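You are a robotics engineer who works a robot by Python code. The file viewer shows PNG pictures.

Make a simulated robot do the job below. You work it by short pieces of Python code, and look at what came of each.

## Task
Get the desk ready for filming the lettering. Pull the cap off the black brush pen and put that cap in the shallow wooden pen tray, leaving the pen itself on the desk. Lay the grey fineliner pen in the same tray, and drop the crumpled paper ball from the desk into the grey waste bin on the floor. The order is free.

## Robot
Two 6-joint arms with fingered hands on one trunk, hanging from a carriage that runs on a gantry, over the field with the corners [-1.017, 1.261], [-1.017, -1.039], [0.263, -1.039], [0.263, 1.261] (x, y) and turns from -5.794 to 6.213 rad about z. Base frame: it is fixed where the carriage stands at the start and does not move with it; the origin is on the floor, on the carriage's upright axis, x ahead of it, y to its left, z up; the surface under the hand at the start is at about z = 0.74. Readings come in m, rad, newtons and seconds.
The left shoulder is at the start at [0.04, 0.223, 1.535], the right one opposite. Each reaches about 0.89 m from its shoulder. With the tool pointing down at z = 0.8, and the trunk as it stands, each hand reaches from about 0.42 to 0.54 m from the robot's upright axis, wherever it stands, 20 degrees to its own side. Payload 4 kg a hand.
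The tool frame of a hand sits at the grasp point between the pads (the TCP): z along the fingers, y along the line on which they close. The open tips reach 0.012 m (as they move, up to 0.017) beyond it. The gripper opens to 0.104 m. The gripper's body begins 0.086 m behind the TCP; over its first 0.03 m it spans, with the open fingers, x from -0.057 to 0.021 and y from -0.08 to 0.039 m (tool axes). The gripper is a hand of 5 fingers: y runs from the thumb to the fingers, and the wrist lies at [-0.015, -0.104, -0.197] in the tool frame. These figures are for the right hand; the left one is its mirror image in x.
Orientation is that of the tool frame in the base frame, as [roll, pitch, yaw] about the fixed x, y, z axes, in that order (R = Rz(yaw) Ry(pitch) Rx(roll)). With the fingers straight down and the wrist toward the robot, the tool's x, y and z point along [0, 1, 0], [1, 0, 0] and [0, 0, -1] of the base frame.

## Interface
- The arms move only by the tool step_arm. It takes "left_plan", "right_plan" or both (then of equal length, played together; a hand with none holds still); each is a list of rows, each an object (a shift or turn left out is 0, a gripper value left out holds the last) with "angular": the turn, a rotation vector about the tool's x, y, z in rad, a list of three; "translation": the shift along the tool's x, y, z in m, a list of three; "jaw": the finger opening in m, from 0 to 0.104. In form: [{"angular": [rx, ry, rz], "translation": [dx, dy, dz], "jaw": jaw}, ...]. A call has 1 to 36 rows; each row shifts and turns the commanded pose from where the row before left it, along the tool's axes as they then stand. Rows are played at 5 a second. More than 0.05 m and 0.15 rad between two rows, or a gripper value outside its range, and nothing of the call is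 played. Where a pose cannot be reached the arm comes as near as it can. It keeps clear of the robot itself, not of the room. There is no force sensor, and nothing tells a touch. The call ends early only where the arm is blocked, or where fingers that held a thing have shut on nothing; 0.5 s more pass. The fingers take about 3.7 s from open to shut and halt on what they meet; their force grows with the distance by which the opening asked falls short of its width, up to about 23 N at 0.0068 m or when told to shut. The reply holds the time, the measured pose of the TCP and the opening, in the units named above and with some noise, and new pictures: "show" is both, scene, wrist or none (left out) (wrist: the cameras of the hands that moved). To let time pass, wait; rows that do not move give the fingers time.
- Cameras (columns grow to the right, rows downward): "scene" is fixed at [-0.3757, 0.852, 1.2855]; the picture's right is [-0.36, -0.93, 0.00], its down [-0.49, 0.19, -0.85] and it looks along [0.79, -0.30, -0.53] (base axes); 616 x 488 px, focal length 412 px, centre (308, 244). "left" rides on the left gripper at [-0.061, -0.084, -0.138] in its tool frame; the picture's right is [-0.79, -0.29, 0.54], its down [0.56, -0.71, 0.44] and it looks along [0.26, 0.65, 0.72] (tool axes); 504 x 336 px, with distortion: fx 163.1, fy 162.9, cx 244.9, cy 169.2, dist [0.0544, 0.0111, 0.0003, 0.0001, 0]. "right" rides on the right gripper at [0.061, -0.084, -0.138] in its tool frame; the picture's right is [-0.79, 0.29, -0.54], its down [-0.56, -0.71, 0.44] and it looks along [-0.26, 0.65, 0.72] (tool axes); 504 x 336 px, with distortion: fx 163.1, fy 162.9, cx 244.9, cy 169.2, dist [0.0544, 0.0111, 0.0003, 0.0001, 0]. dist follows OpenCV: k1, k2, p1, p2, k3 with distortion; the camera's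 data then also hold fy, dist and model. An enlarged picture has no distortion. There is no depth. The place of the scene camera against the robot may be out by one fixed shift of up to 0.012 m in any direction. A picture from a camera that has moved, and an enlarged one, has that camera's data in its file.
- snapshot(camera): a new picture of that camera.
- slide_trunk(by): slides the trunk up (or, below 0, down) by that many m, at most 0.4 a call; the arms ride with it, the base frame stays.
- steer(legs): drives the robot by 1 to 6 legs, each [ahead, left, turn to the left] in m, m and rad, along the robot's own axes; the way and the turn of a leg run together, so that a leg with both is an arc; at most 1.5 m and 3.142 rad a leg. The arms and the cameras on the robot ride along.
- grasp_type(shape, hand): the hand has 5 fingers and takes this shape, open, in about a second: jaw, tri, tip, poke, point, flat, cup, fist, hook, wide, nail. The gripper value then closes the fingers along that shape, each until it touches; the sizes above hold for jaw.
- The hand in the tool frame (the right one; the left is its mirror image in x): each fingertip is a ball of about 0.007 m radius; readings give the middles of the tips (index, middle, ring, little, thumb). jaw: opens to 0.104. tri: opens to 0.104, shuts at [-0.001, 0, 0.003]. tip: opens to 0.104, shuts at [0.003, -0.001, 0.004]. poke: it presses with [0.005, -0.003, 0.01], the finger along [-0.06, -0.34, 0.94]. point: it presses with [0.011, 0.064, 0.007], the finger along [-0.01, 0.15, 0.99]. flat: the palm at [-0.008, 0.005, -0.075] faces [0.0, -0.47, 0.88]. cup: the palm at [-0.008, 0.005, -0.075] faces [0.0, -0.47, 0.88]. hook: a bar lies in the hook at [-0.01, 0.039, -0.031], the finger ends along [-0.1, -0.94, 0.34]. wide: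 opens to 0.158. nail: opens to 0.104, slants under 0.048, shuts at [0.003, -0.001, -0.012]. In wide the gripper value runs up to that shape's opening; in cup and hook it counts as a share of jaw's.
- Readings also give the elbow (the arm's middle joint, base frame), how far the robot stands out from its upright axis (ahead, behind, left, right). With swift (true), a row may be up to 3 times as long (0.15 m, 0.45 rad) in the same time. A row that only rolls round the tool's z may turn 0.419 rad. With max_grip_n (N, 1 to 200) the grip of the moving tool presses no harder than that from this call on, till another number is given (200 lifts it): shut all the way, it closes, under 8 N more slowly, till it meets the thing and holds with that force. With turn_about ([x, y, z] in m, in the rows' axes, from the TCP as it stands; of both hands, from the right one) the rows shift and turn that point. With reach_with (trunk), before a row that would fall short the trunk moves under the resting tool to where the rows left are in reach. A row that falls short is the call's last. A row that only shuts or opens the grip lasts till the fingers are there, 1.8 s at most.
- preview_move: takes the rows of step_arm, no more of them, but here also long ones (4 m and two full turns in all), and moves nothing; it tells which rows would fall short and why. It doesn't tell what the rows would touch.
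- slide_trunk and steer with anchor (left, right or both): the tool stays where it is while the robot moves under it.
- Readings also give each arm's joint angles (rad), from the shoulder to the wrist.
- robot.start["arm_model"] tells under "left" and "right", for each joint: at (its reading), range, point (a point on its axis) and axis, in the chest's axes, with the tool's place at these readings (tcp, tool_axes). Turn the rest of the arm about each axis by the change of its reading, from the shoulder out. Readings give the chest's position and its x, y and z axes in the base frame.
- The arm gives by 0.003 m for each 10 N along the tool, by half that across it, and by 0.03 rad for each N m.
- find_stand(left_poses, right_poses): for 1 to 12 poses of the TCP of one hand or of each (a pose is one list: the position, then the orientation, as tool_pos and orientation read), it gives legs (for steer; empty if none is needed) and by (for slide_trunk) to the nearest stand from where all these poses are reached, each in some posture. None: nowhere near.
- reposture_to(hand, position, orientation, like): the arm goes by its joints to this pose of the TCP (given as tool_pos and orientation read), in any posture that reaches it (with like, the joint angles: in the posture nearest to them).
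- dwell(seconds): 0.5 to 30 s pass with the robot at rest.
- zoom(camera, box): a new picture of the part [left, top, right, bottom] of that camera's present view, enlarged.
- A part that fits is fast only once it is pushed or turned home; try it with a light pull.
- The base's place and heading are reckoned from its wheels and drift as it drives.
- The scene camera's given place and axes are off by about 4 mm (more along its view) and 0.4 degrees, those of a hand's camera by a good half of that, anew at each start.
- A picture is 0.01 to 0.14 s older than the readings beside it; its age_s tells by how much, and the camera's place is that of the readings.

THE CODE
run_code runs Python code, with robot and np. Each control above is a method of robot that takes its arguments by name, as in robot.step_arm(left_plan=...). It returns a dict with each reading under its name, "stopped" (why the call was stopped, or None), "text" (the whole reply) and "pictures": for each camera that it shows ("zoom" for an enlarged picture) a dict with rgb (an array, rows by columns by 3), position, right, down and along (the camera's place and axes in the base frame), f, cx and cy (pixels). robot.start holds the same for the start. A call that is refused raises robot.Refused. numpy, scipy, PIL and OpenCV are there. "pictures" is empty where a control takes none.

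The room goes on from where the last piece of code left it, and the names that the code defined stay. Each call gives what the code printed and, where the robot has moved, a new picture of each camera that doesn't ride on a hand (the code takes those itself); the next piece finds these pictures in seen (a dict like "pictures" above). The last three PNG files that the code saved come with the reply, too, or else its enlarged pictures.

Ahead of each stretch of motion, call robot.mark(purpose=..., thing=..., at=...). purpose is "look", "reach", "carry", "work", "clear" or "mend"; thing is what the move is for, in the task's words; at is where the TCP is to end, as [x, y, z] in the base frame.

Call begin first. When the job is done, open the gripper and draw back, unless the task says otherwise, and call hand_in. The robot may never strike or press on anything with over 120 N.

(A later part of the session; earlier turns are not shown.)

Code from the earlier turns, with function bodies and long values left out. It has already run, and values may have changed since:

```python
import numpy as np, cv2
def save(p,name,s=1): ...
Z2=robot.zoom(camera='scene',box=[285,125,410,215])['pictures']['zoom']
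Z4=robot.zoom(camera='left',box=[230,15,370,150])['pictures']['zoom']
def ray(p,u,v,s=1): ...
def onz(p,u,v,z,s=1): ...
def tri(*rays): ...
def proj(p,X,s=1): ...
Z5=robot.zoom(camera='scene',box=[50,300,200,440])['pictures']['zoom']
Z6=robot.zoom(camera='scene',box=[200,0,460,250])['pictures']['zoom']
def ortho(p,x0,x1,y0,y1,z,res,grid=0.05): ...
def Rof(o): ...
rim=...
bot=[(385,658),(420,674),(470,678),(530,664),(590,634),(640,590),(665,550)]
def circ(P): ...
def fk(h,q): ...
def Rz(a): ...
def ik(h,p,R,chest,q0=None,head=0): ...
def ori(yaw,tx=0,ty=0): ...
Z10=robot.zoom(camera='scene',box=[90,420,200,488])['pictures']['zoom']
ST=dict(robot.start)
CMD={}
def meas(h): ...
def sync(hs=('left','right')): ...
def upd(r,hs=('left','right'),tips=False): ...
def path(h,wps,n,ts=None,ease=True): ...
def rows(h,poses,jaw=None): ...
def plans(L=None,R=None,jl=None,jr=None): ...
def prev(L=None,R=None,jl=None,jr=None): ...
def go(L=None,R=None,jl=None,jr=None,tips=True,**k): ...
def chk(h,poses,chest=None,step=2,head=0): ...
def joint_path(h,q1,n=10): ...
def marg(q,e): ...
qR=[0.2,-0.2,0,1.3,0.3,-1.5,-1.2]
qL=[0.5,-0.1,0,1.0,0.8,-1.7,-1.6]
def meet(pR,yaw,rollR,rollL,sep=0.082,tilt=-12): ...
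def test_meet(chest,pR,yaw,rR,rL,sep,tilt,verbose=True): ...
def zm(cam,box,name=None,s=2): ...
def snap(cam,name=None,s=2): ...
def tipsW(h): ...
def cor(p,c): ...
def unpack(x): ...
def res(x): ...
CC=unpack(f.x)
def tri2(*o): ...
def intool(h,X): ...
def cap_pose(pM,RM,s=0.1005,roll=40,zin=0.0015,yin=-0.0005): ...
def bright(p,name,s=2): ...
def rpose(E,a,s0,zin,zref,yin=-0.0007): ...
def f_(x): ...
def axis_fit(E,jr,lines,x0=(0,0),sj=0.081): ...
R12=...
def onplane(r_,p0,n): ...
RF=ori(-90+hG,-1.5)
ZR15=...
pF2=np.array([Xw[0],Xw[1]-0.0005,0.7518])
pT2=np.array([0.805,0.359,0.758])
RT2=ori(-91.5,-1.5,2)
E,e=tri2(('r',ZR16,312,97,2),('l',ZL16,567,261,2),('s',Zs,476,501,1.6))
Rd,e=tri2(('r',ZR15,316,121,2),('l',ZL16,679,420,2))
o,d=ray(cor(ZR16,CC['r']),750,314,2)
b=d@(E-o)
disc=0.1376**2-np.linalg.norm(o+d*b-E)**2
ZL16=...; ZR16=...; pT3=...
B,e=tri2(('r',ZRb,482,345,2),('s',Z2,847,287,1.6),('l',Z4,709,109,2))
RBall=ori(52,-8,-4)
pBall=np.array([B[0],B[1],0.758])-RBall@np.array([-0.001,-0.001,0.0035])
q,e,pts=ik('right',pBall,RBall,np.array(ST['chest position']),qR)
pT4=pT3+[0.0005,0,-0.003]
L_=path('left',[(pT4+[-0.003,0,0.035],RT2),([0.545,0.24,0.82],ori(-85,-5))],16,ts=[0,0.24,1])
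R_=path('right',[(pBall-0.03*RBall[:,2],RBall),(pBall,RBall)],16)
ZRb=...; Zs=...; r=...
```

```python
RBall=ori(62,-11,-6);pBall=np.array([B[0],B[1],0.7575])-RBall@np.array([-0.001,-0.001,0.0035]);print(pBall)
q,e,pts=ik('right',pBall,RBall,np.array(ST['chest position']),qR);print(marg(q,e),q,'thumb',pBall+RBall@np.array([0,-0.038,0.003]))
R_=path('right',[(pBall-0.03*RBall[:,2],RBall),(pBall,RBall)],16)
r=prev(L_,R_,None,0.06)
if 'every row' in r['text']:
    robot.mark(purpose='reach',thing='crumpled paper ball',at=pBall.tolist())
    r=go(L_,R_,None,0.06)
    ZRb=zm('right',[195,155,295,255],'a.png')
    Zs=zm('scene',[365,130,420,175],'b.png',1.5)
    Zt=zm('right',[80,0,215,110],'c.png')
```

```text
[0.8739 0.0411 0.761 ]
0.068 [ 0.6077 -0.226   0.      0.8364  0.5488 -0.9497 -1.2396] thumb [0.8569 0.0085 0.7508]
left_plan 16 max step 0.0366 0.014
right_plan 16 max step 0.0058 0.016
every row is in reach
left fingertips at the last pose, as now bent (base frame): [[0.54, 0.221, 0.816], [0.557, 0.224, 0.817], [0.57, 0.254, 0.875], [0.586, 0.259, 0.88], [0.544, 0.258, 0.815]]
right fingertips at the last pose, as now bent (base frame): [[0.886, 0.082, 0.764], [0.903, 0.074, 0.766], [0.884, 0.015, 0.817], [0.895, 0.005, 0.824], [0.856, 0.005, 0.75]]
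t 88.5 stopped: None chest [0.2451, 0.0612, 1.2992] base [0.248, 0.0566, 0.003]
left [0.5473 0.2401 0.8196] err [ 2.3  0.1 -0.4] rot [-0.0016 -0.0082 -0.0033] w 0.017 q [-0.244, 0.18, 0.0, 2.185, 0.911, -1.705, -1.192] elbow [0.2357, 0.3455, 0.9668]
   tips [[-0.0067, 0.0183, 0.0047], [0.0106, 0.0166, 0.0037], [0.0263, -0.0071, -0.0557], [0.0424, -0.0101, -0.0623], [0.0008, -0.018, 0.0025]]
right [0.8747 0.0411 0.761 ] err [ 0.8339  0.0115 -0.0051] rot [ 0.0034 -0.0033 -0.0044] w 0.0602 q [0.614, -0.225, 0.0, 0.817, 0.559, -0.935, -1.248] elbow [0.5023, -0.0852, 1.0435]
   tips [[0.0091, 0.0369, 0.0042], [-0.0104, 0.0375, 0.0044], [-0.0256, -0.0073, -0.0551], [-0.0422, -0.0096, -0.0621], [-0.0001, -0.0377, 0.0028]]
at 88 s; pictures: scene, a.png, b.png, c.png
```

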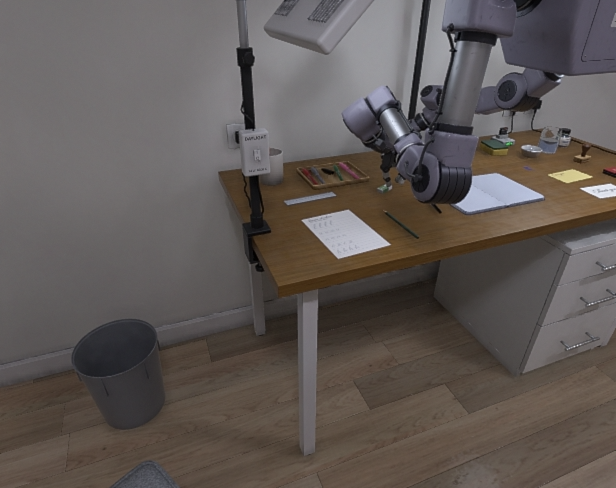

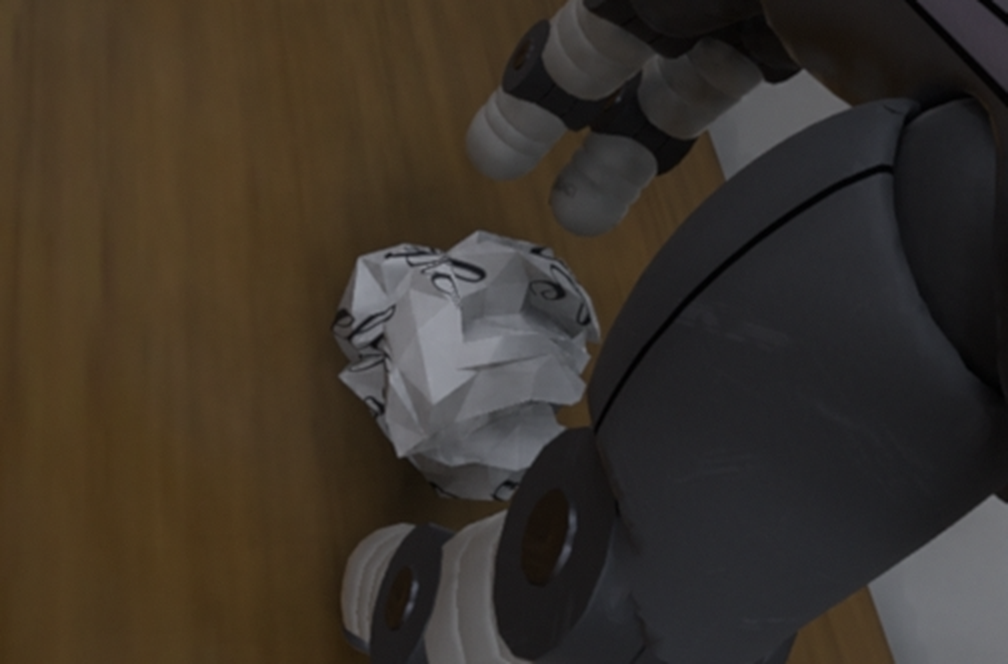

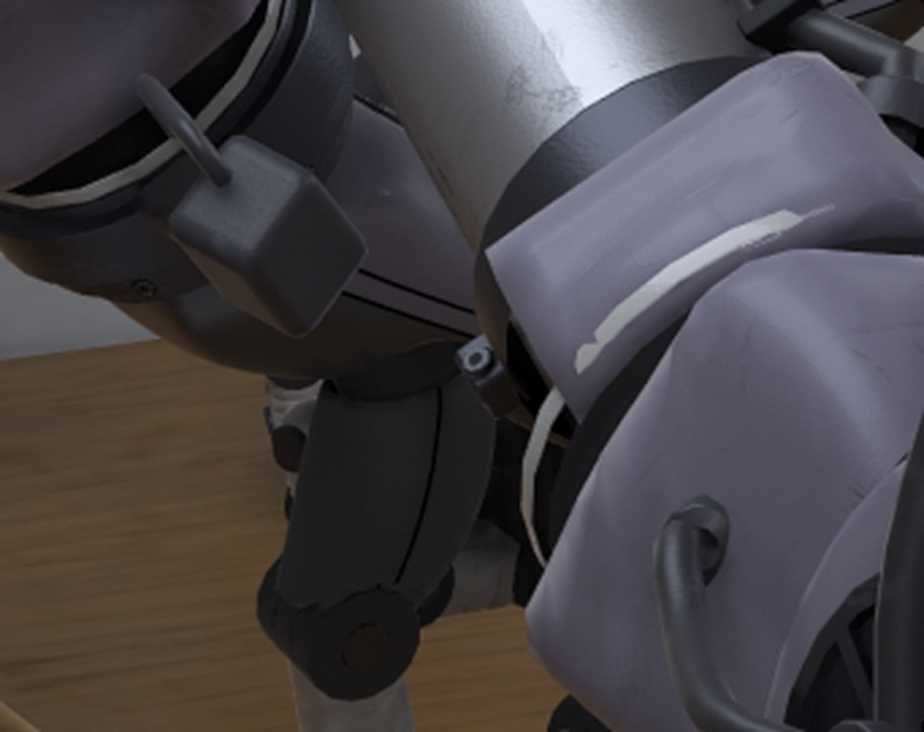

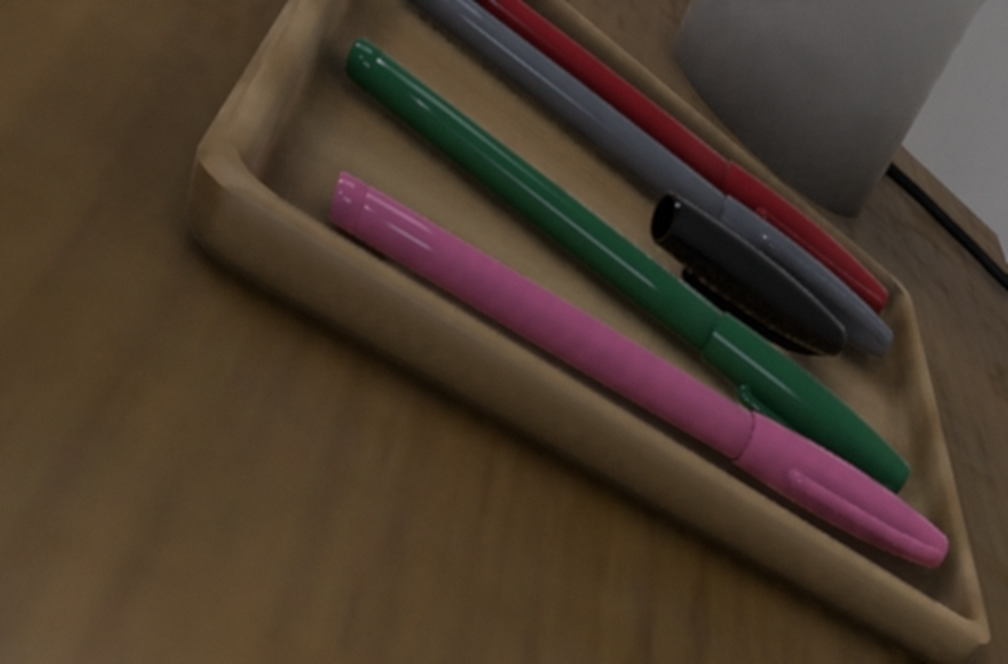

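```python
pBall2=pBall+[0,0,-0.001]
r=go(None,[(pBall2,RBall)]*2,None,[None,0.0],max_grip_n=6)
ZRb=zm('right',[195,155,295,255],'a.png')
t=np.array(ST['right_fingertips'])
print('box',tri2(('r',R12,512,262,2),('s',Z6,380,680,2)),onplane(ray(cor(R12,CC['r']),512,262,2),np.array([0,0.61,0]),np.array([0,1,0])))
pTr=np.array([0.60,-0.10,0.83]);RTr=ori(25,-8,0)
R_=path('right',[(pBall2+[-0.008,-0.012,0.035],RBall),([0.74,-0.055,0.825],ori(45,-10,-3)),(pTr,RTr)],17,ts=[0,0.22,0.62,1])
chk('right',R_,step=4)
r=prev(None,R_)
if 'every row' in r['text'] and t[0,1]-t[4,1]>0.03:
    robot.mark(purpose='carry',thing='crumpled paper ball',at=[0.755,1.09,0.40])
    r=go(None,R_)
    ZRb=zm('right',[195,155,295,255],'b.png')
    Zt=zm('scene',[290,145,375,197],'c.png',1.6)
```

```text
t 90.6 stopped: None chest [0.245, 0.0611, 1.2992] base [0.248, 0.0566, 0.003]
right [0.8752 0.0416 0.7614] err [1.3339 0.5115 1.3949] rot [ 0.0029 -0.0042 -0.0034] w 0.0324 q [0.616, -0.225, 0.0, 0.815, 0.56, -0.934, -1.251] elbow [0.5023, -0.0852, 1.0435]
   tips [[0.0067, 0.0206, 0.0038], [-0.0098, 0.0231, 0.004], [-0.0255, -0.007, -0.0583], [-0.0418, -0.0086, -0.0648], [-0.0002, -0.0257, 0.0026]]
box (array([0.4975, 0.6154, 0.912 ]), [0.0015, 0.0015]) [0.4955 0.61   0.9105]
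0 [0.8737 0.0408 0.7651] [ 0.6002 -0.228   0.      0.8614  0.5397 -0.9648 -1.2283] 0.0 el [ 0.4993 -0.0842  1.0397] wr [ 0.8028 -0.0803  0.9393]
4 [0.8643 0.0273 0.797 ] [ 0.5183 -0.2306  0.      1.0974  0.4832 -1.1011 -1.1401] 0.0 el [ 0.4773 -0.0833  1.0232] wr [ 0.7922 -0.093   0.9713]
8 [ 0.7701 -0.0393  0.822 ] [ 0.1572 -0.2118  0.      1.7059  0.3717 -1.2715 -0.8938] 0.0 el [ 0.3676 -0.0896  0.9717] wr [ 0.6805 -0.1443  0.9981]
12 [ 0.6665 -0.0832  0.8288] [-0.1715 -0.2328  0.      2.0846  0.2592 -1.2645 -0.715 ] 0.0 el [ 0.2577 -0.0826  0.9641] wr [ 0.5613 -0.1671  1.0075]
16 [ 0.6  -0.1   0.83] [-0.3842 -0.2911  0.      2.2538  0.1801 -1.2012 -0.6492] 0.0 el [ 0.1895 -0.0632  0.9822] wr [ 0.4877 -0.1688  1.0109]
right_plan 17 max step 0.0368 0.067
right hand would fall short: row 7, 8, 9, 10, 11, 12, 13, 14, 15, 16, 17 (row 7: the arm would meet the robot's body; short by 0.017 m and 0.035 rad; another posture of the arm reaches the last pose; with reach_with the robot looks for a place from which the rows are in reach)
right fingertips at the last pose, as now bent (base frame): [[0.617, -0.085, 0.829], [0.626, -0.099, 0.829], [0.598, -0.13, 0.887], [0.602, -0.146, 0.893], [0.578, -0.111, 0.823]]
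at 91 s; pictures: scene, a.png
```

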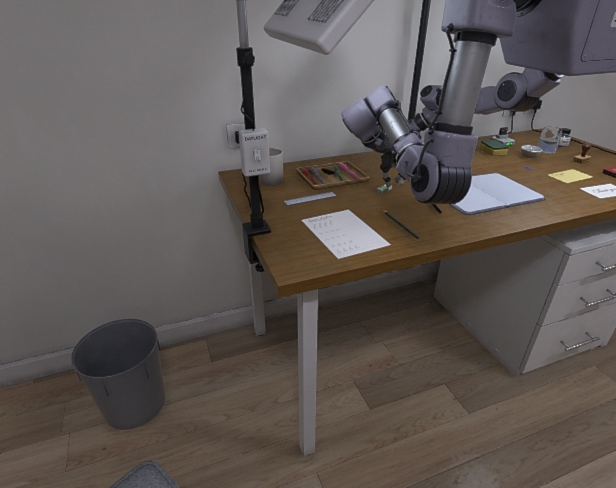

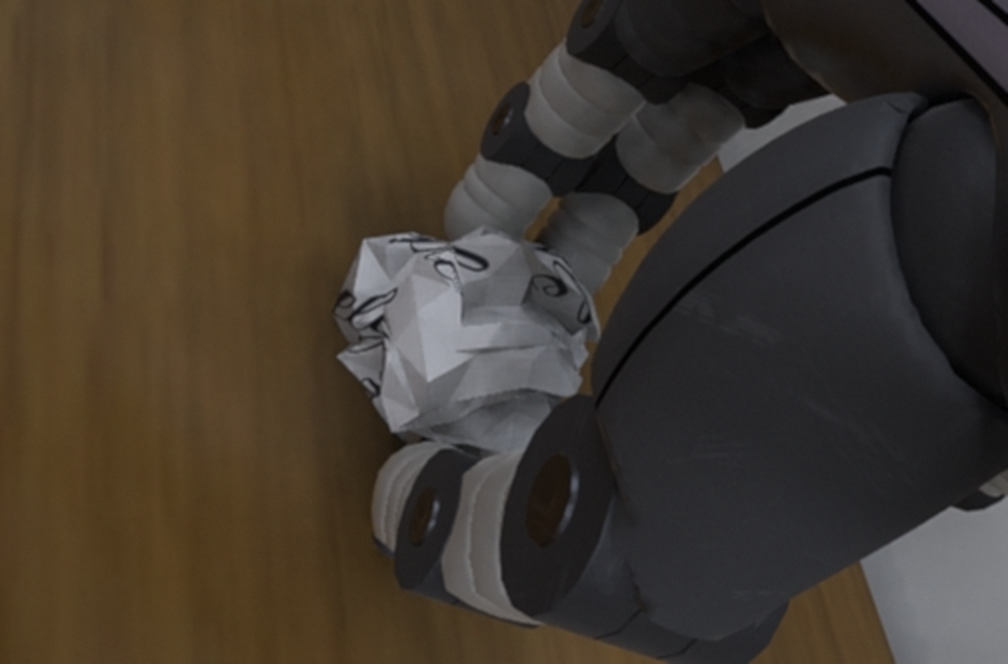

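```python
pTr=np.array([0.59,-0.095,0.83]);RTr=ori(56,-10,-2)
R_=path('right',[(pBall2+[-0.008,-0.014,0.035],RBall),([0.74,-0.06,0.825],ori(58,-10,-4)),(pTr,RTr)],16,ts=[0,0.22,0.62,1])
chk('right',R_,step=5)
r=prev(None,R_)
if 'every row' in r['text']:
    robot.mark(purpose='carry',thing='crumpled paper ball',at=[0.755,1.09,0.40])
    r=go(None,R_)
    print(ST['stands out'])
    ZRb=zm('right',[195,155,295,255],'b.png')
    Zt=zm('scene',[290,145,375,197],'c.png',1.6)
Z5c=cor(Z5,CC['s'])
print('bottom',circ(np.array([onz(Z5c,*uv,0.003,1.5) for uv in bot])))
for z in (0.28,0.29,0.30): print(z,circ(np.array([onz(Z5c,*uv,z,1.5) for uv in rim])))
```

```text
0 [0.8737 0.0405 0.7655] [ 0.5993 -0.2278  0.      0.8643  0.5393 -0.9667 -1.2274] 0.0 el [ 0.4991 -0.0842  1.0395] wr [ 0.8028 -0.0805  0.9397]
5 [0.8448 0.0068 0.8068] [ 0.4413 -0.2096  0.      1.26    0.483  -1.1931 -1.1078] 0.0 el [ 0.4561 -0.0903  1.0078] wr [ 0.7736 -0.1131  0.9818]
10 [ 0.6962 -0.0747  0.8274] [-0.004  -0.0769  0.      1.9462  0.5729 -1.4289 -0.9663] 0.0 el [ 0.3139 -0.1355  0.956 ] wr [ 0.625  -0.192   1.0041]
15 [ 0.59  -0.095  0.83 ] [-0.3167  0.0067  0.      2.242   0.6472 -1.3988 -0.9191] 0.0 el [ 0.2066 -0.1642  0.9628] wr [ 0.52   -0.2132  1.0066]
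right_plan 16 max step 0.0393 0.015
every row is in reach
right fingertips at the last pose, as now bent (base frame): [[0.597, -0.073, 0.829], [0.612, -0.081, 0.83], [0.601, -0.123, 0.887], [0.612, -0.135, 0.893], [0.577, -0.116, 0.822]]
t 94.3 stopped: None chest [0.245, 0.0612, 1.2992] base [0.248, 0.0566, 0.003]
right [ 0.5913 -0.0943  0.8304] err [1.3 0.7 0.4] rot [-0.0032 -0.001   0.0038] w 0.03 q [-0.312, 0.003, 0.0, 2.234, 0.646, -1.4, -0.929] elbow [0.2082, -0.1653, 0.9674]
   tips [[0.0072, 0.0188, 0.0026], [-0.0107, 0.0208, 0.0041], [-0.0277, -0.0043, -0.0652], [-0.0429, -0.0066, -0.0699], [0.0008, -0.0246, 0.0015]]
[0.4, 0.099, 0.357, 0.325]
bottom (array([0.7535, 1.0884, 0.107 ]), np.float64(0.00048464584223324725))
0.28 (array([0.7648, 1.0914, 0.1307]), np.float64(0.0011440956037496453))
0.29 (array([0.7535, 1.089 , 0.1294]), np.float64(0.0011326540430415533))
0.3 (array([0.7421, 1.0867, 0.1281]), np.float64(0.0011212124825071001))
at 94 s; pictures: scene, b.png, c.png
```

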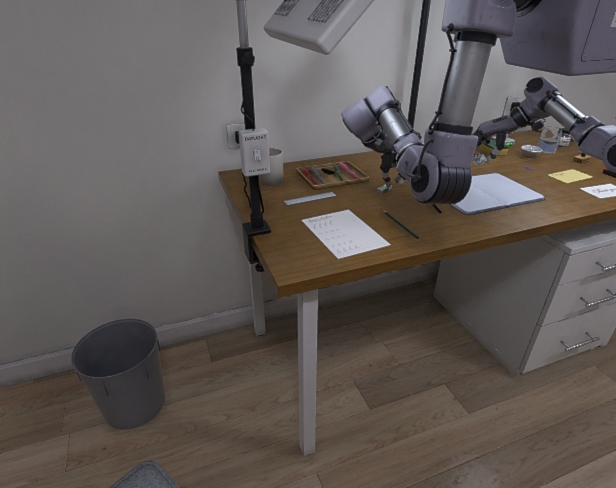

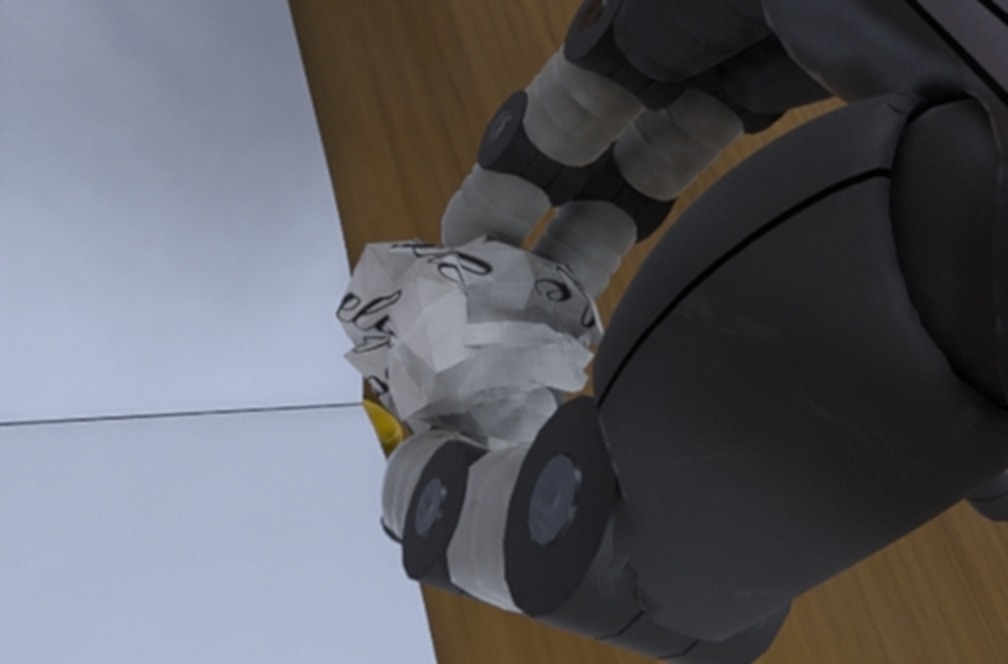

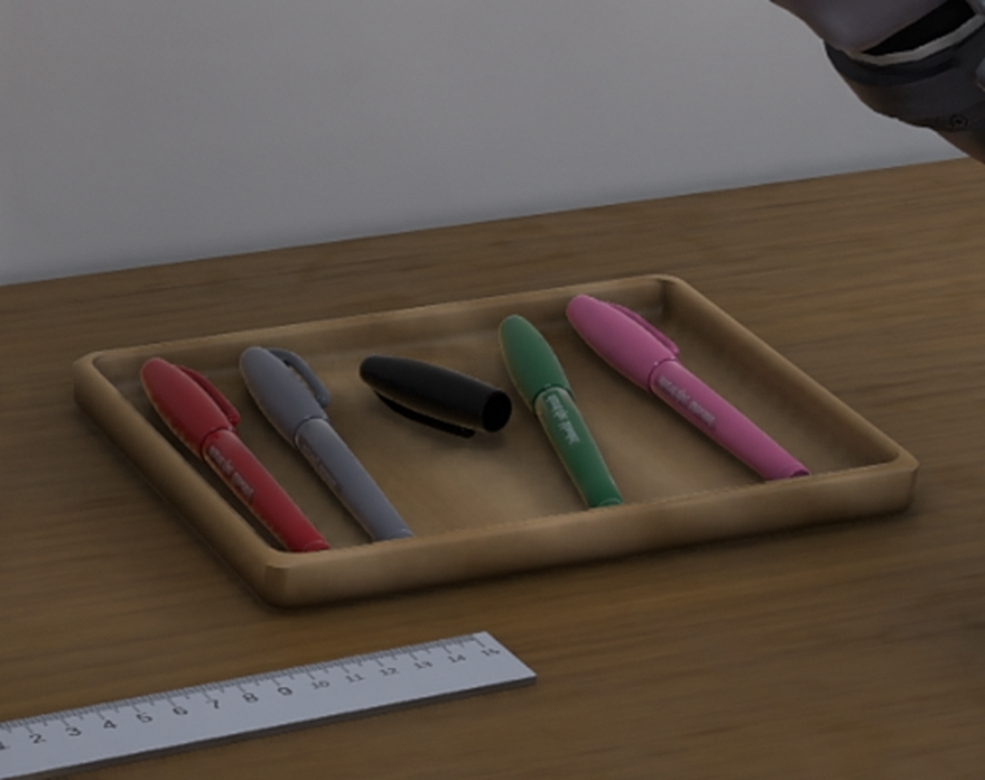

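```python
robot.mark(purpose='carry',thing='crumpled paper ball',at=[0.7535,1.089,0.36])
r=robot.steer(legs=[[-0.205,0.13,0],[0,0.71,0],[0.205,0.27,0]]);sync();upd(r,tips=True);sync();print(r['text'].split('\n')[-3:])
R20=snap('right','a.png');L20=snap('left','b.png')
```

```text
t 101.7 stopped: None chest [0.2421, 1.1723, 1.2993] base [0.2412, 1.172, 0.003]
left [0.5438 1.3521 0.8194] err [  -3.1 1112.7    0. ] rot [-0.0008 -0.0021  0.006 ] w 0.017 q [-0.246, 0.18, 0.0, 2.185, 0.913, -1.707, -1.19] elbow [0.2269, 1.4556, 0.9661]
   tips [[-0.0067, 0.0183, 0.0047], [0.0106, 0.0166, 0.0037], [0.0263, -0.0071, -0.0557], [0.0424, -0.0101, -0.0623], [0.0008, -0.018, 0.0025]]
right [0.5885 1.0169 0.8299] err [  -2.8 1111.2   -0.5] rot [0.0011 0.0017 0.005 ] w 0.0282 q [-0.311, 0.005, 0.0, 2.234, 0.648, -1.401, -0.927] elbow [0.206, 0.9473, 0.9631]
   tips [[0.0071, 0.0177, 0.0039], [-0.0091, 0.0201, 0.0039], [-0.0277, -0.0043, -0.0652], [-0.0429, -0.0066, -0.0699], [0.0006, -0.0231, 0.0024]]
['stands out: [0.4, 0.099, 0.357, 0.325]', 'chest position: [0.2421, 1.1723, 1.2993]', 'chest axes: [[1.0, 0.0028, 0.0], [-0.0028, 1.0, 0.0002], [0.0, -0.0002, 1.0]]']
at 102 s; pictures: scene, a.png, b.png
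```

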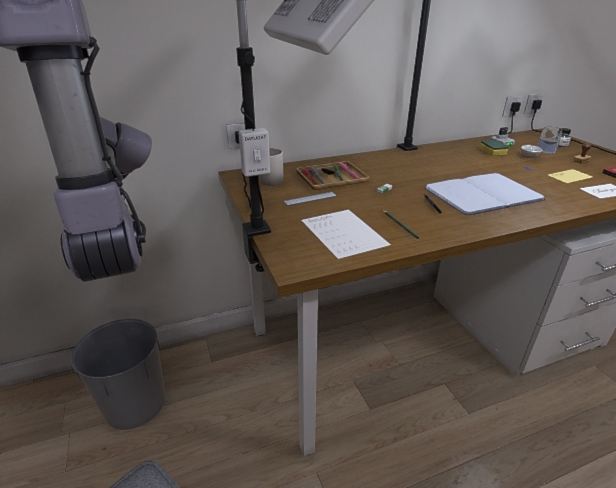

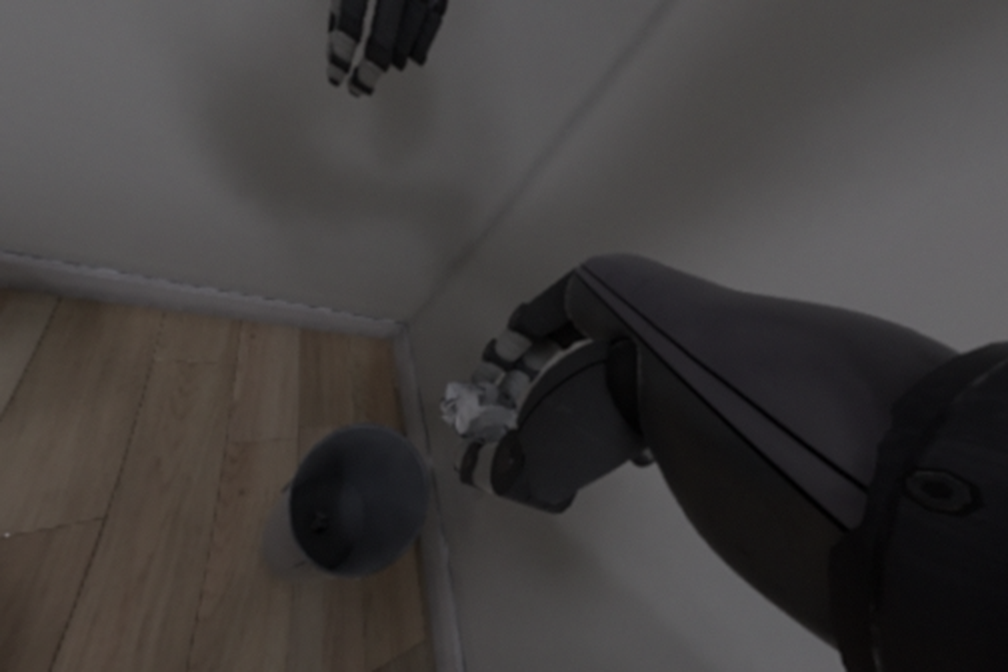

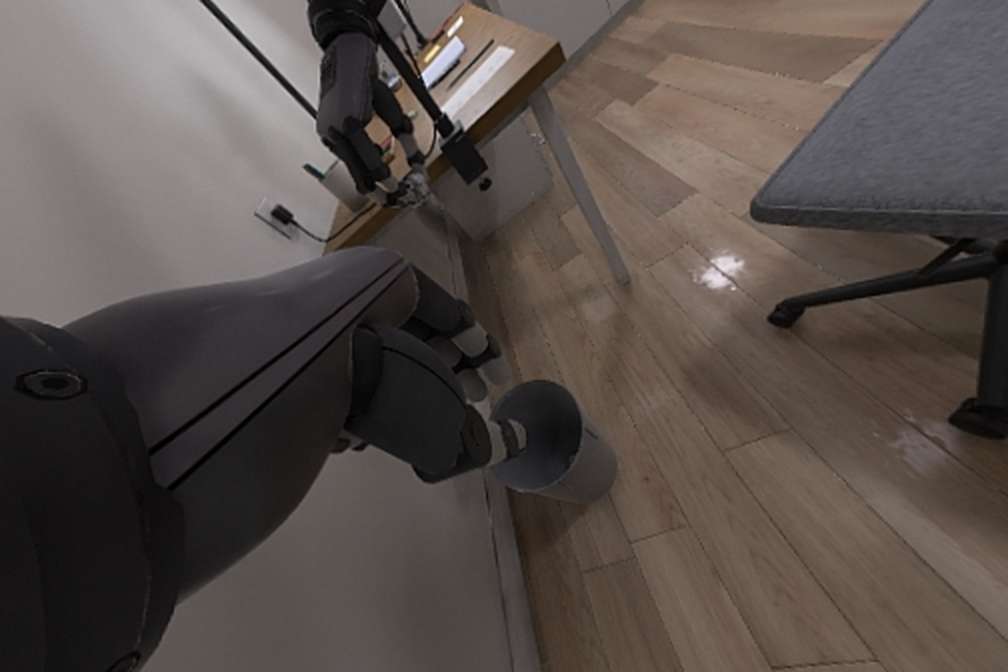

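```python
c_,e=circ(np.array([onz(cor(R20,CC['r']),*uv,0.29,2) for uv in [(289,505),(305,458),(360,424),(410,440),(432,485),(415,540),(355,577),(305,555)]]));print(c_,e)
print('seat corner',tri2(('l',L20,752,205,2),('s',Z10,335,338,1)))
Zb0=zm('right',[135,205,225,295]);bright(Zb0,'a.png')
pD=np.array([0.752,1.089,0.72]);RD=ori(56,-8,-2)
R_=path('right',[(pD,RD)],11)
r=prev(None,R_)
if 'every row' in r['text'] and np.linalg.norm(c_[:2]-pD[:2])<0.03:
    robot.mark(purpose='carry',thing='crumpled paper ball',at=[0.752,1.089,0.36])
    r=go(None,R_)
    if not r['stopped'] and ST['right_width']>0.02:
        r=upd(robot.slide_trunk(by=-0.36));sync()
    snap('right','b.png')
```

```text
[0.7573 1.0889 0.1293] 0.0030551883334168917
seat corner (array([0.2004, 0.9825, 0.4506]), [0.0013, 0.0013])
right_plan 11 max step 0.0252 0.004
every row is in reach
right fingertips at the last pose, as now bent (base frame): [[0.757, 1.108, 0.718], [0.772, 1.1, 0.719], [0.765, 1.064, 0.786], [0.776, 1.052, 0.79], [0.74, 1.07, 0.715]]
t 104.4 stopped: None chest [0.2422, 1.1724, 1.2993] base [0.2415, 1.1724, 0.003]
right [0.7527 1.0895 0.7208] err [0.7 0.5 0.8] rot [-0.0018 -0.0042 -0.0043] w 0.0285 q [0.188, -0.175, 0.0, 1.37, 0.496, -1.105, -1.115] elbow [0.3766, 1.0093, 0.9746]
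   tips [[0.0071, 0.0177, 0.0039], [-0.0091, 0.0201, 0.0039], [-0.0277, -0.0043, -0.0652], [-0.0429, -0.0066, -0.0699], [-0.0011, -0.0238, 0.0032]]
t 109.3 stopped: None chest [0.2421, 1.1716, 0.9402] base [0.2415, 1.1724, 0.003]
left [0.5435 1.3518 0.4599] err [  -0.3   -0.3 -359.5] rot [0. 0. 0.] w 0.017 q [-0.246, 0.182, 0.0, 2.187, 0.915, -1.707, -1.19] elbow [0.2321, 1.456, 0.6046]
right [0.7541 1.0901 0.3601] err [   2.1    1.1 -359.9] rot [-0.002  -0.0028 -0.0033] w 0.0277 q [0.188, -0.175, 0.0, 1.37, 0.494, -1.105, -1.115] elbow [0.3732, 1.0078, 0.6115]
at 109 s; pictures: scene, a.png, b.png
```

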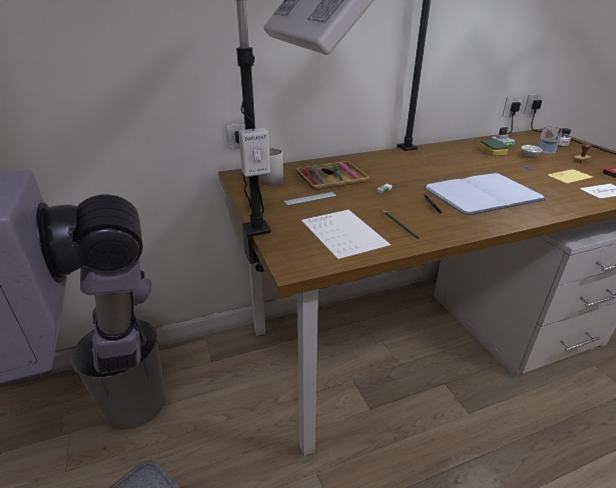

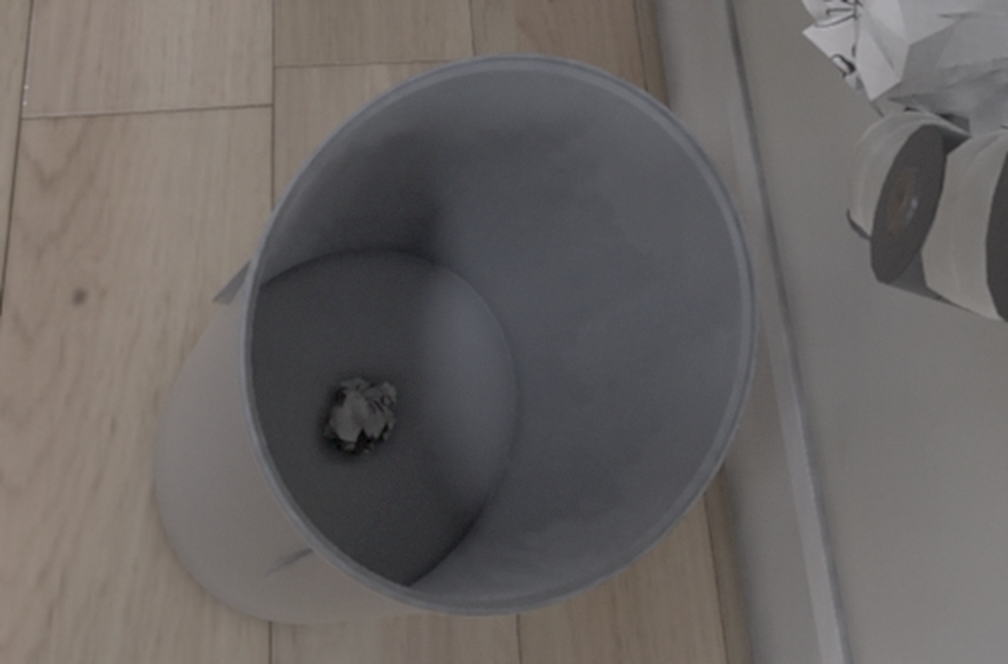

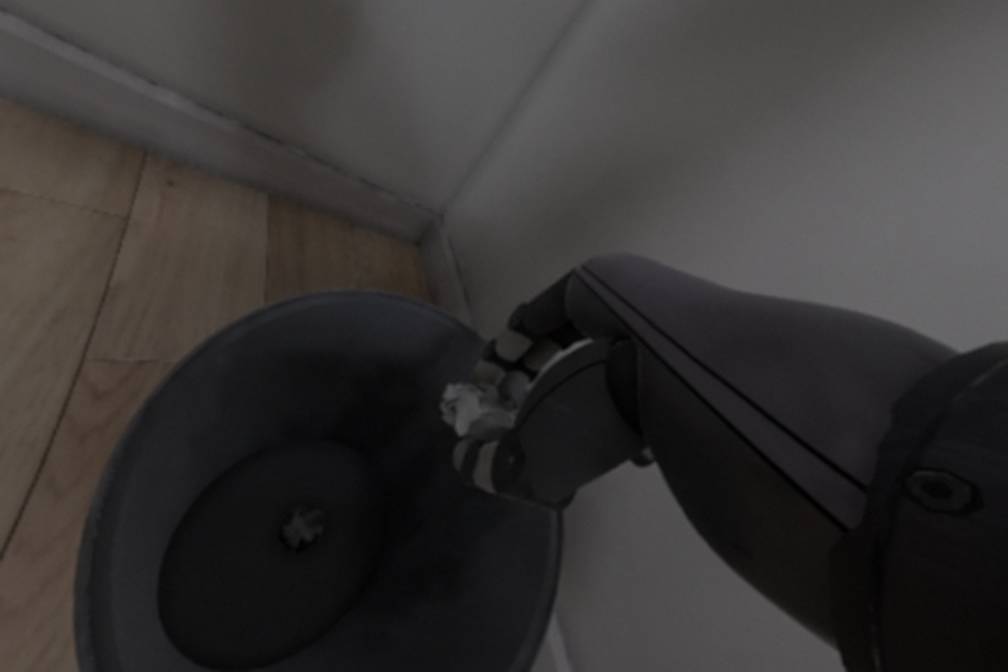

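```python
p0,R0_=CMD['right'];pE=p0+[-0.06,-0.035,0.13]
robot.mark(purpose='clear',thing='crumpled paper ball',at=pE.tolist())
r=go(None,[CMD['right']],None,0.07)
bright(zm('right',[70,190,230,336]),'a.png')
R_=path('right',[(pE,R0_)],8)
r=prev(None,R_,None,0.1)
if 'every row' in r['text']:
    r=go(None,R_,None,0.1)
bright(snap('right'),'b.png')
zm('scene',[225,110,560,270],'c.png',2.2);
```

```text
t 110.9 stopped: None chest [0.2421, 1.1716, 0.9402] base [0.2415, 1.1724, 0.003]
right [0.7535 1.09   0.36  ] err [-0.6 -0.1 -0.1] rot [0. 0. 0.] w 0.07 q [0.188, -0.175, 0.0, 1.368, 0.496, -1.103, -1.115] elbow [0.3732, 1.0078, 0.6115]
   tips [[0.0084, 0.0415, 0.0042], [-0.0101, 0.0418, 0.0037], [-0.0259, -0.0072, -0.056], [-0.0422, -0.0104, -0.0621], [-0.0006, -0.0431, 0.0034]]
right_plan 8 max step 0.024 0.0
every row is in reach
right fingertips at the last pose, as now bent (base frame): [[0.709, 1.093, 0.492], [0.725, 1.083, 0.493], [0.704, 1.028, 0.546], [0.715, 1.016, 0.552], [0.669, 1.019, 0.481]]
t 113.3 stopped: None chest [0.2419, 1.1716, 0.9402] base [0.2414, 1.1724, 0.003]
right [0.6914 1.0551 0.4899] err [-2.7 -0.  -0.2] rot [ 0.0003 -0.0014 -0.001 ] w 0.0991 q [0.024, -0.175, 0.0, 1.986, 0.45, -1.522, -0.929] elbow [0.3192, 1.008, 0.6005]
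   tips [[0.0109, 0.0572, 0.0045], [-0.0091, 0.0562, 0.0042], [-0.0259, -0.0072, -0.056], [-0.0422, -0.0104, -0.0621], [0.0004, -0.0585, 0.0019]]
at 113 s; pictures: scene, a.png, b.png, c.png
```

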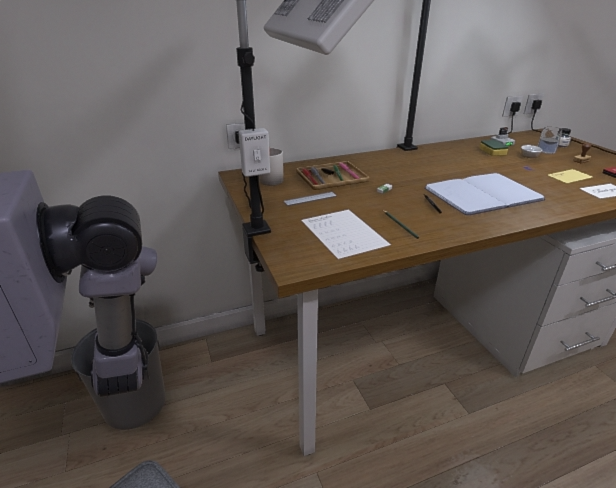

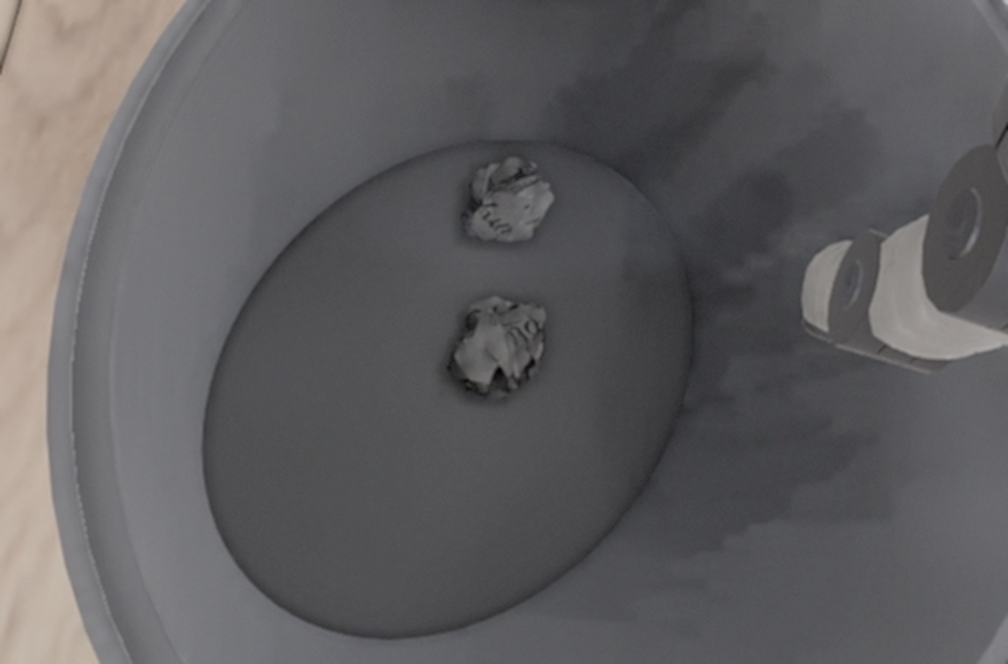

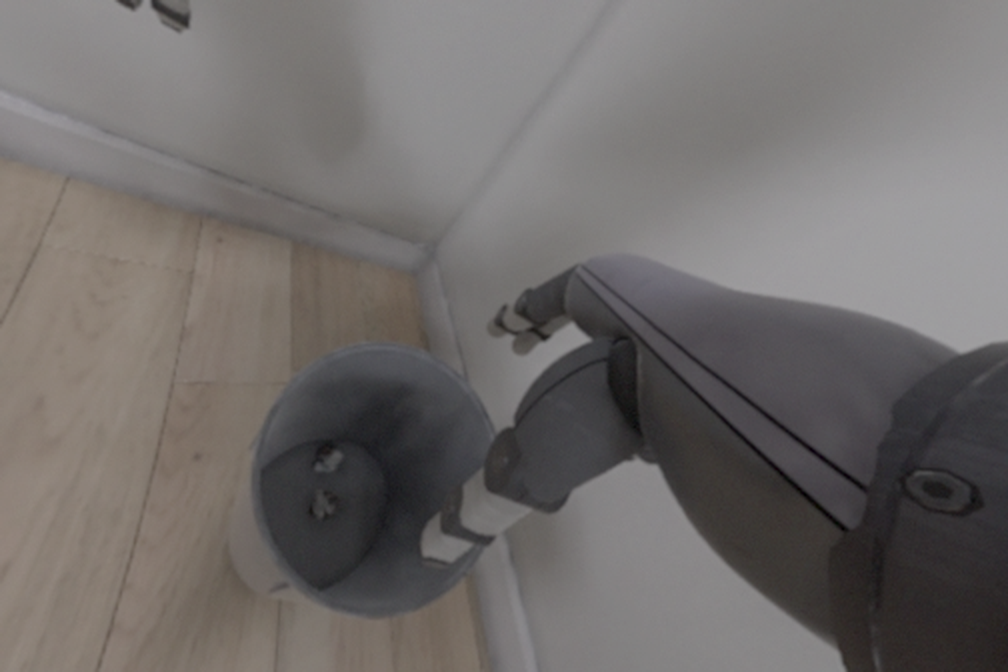

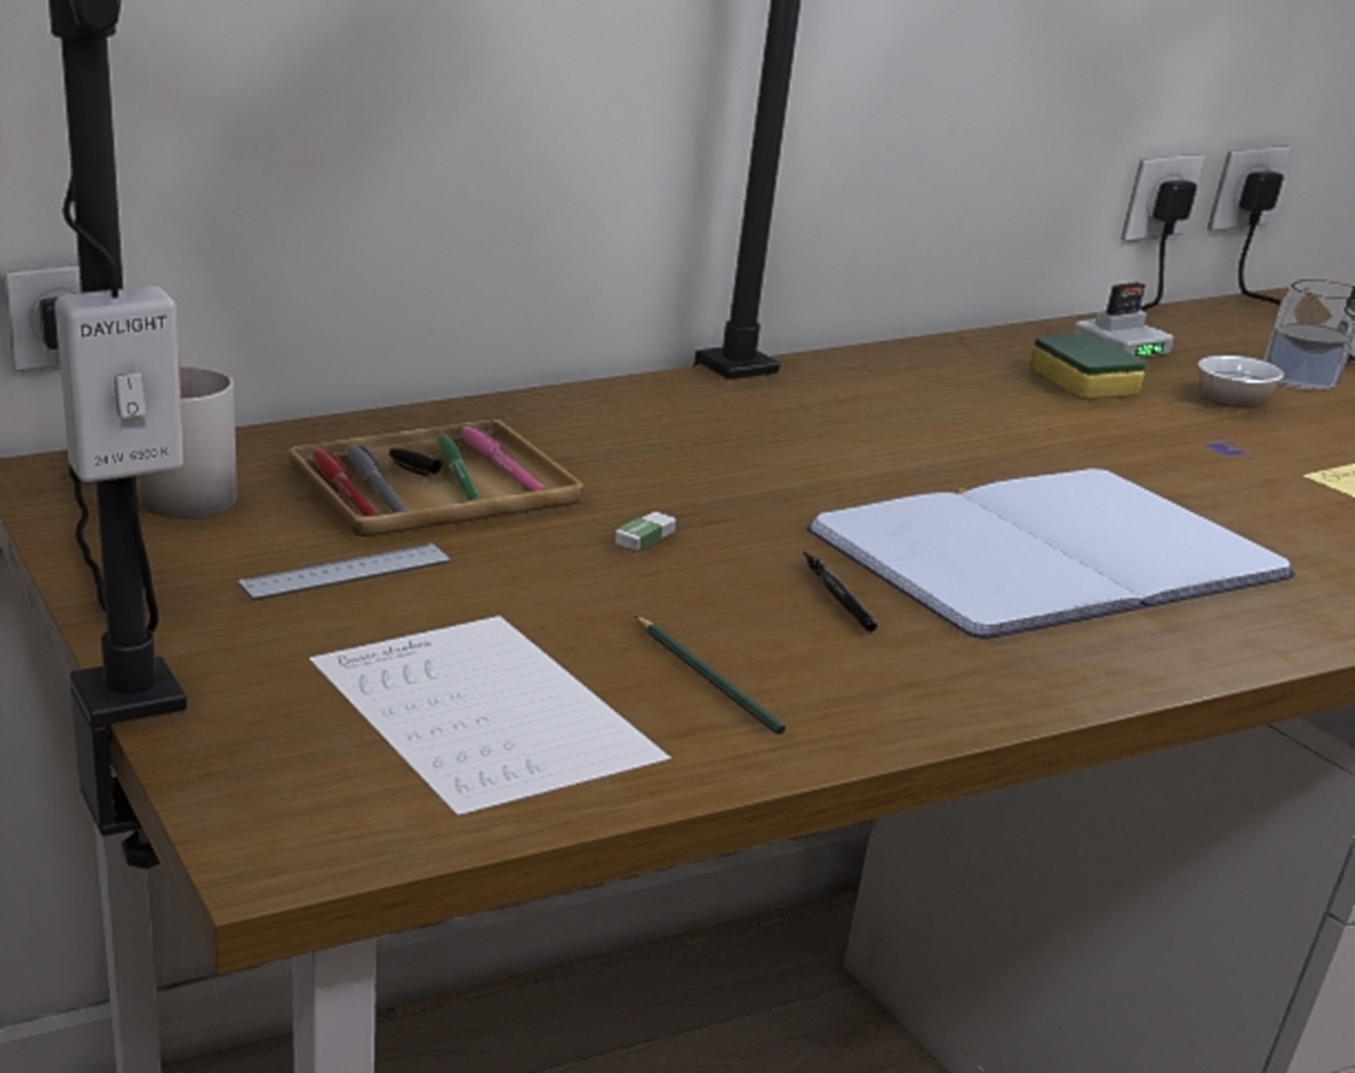

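```python
robot.mark(purpose='clear',thing='grey fineliner pen',at=CMD['left'][0].tolist())
r=go([CMD['left']],None,0.06)
zm('scene',[290,145,375,197],'c.png',1.6);
```

```text
t 114.5 stopped: None chest [0.2421, 1.1716, 0.9402] base [0.2415, 1.1724, 0.003]
left [0.5425 1.3522 0.4595] err [-1.   0.4 -0.4] rot [0. 0. 0.] w 0.058 q [-0.246, 0.18, 0.0, 2.185, 0.913, -1.707, -1.19] elbow [0.2321, 1.456, 0.6046]
   tips [[-0.009, 0.038, 0.0042], [0.0103, 0.0372, 0.0044], [0.0263, -0.0071, -0.0557], [0.0424, -0.0101, -0.0623], [0.0, -0.0382, 0.0029]]
at 115 s; pictures: scene, c.png
```

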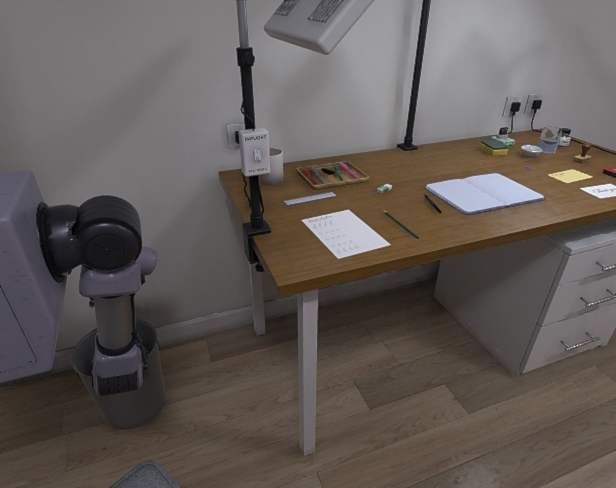

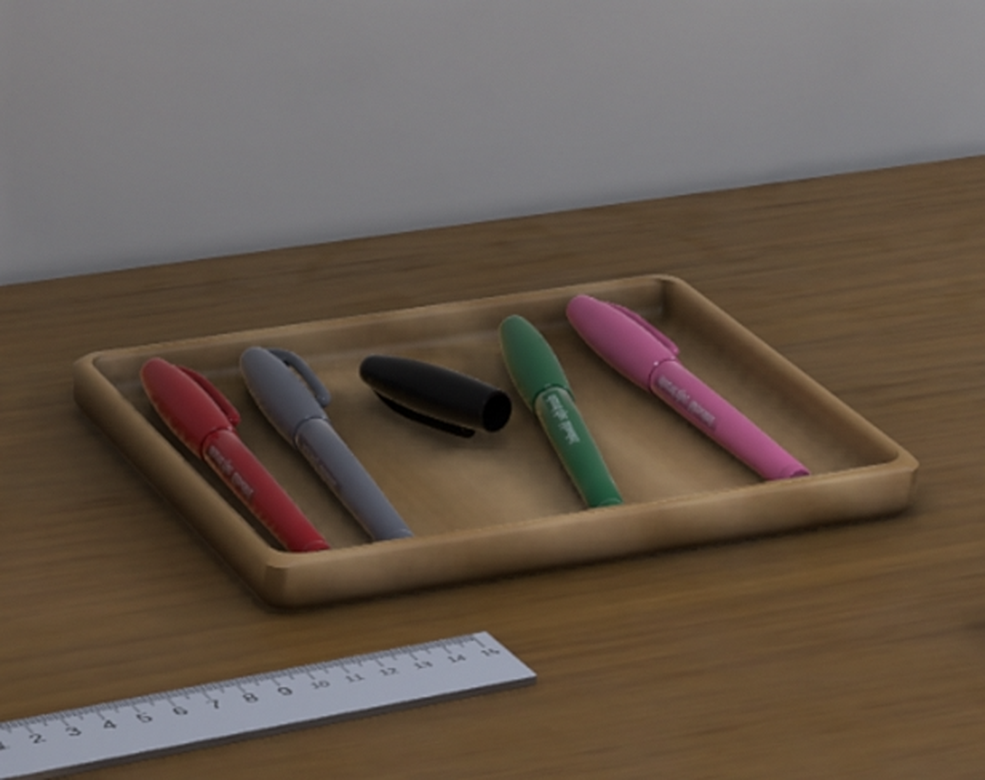

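Request:
hand_in()

```text
Handed in.
```

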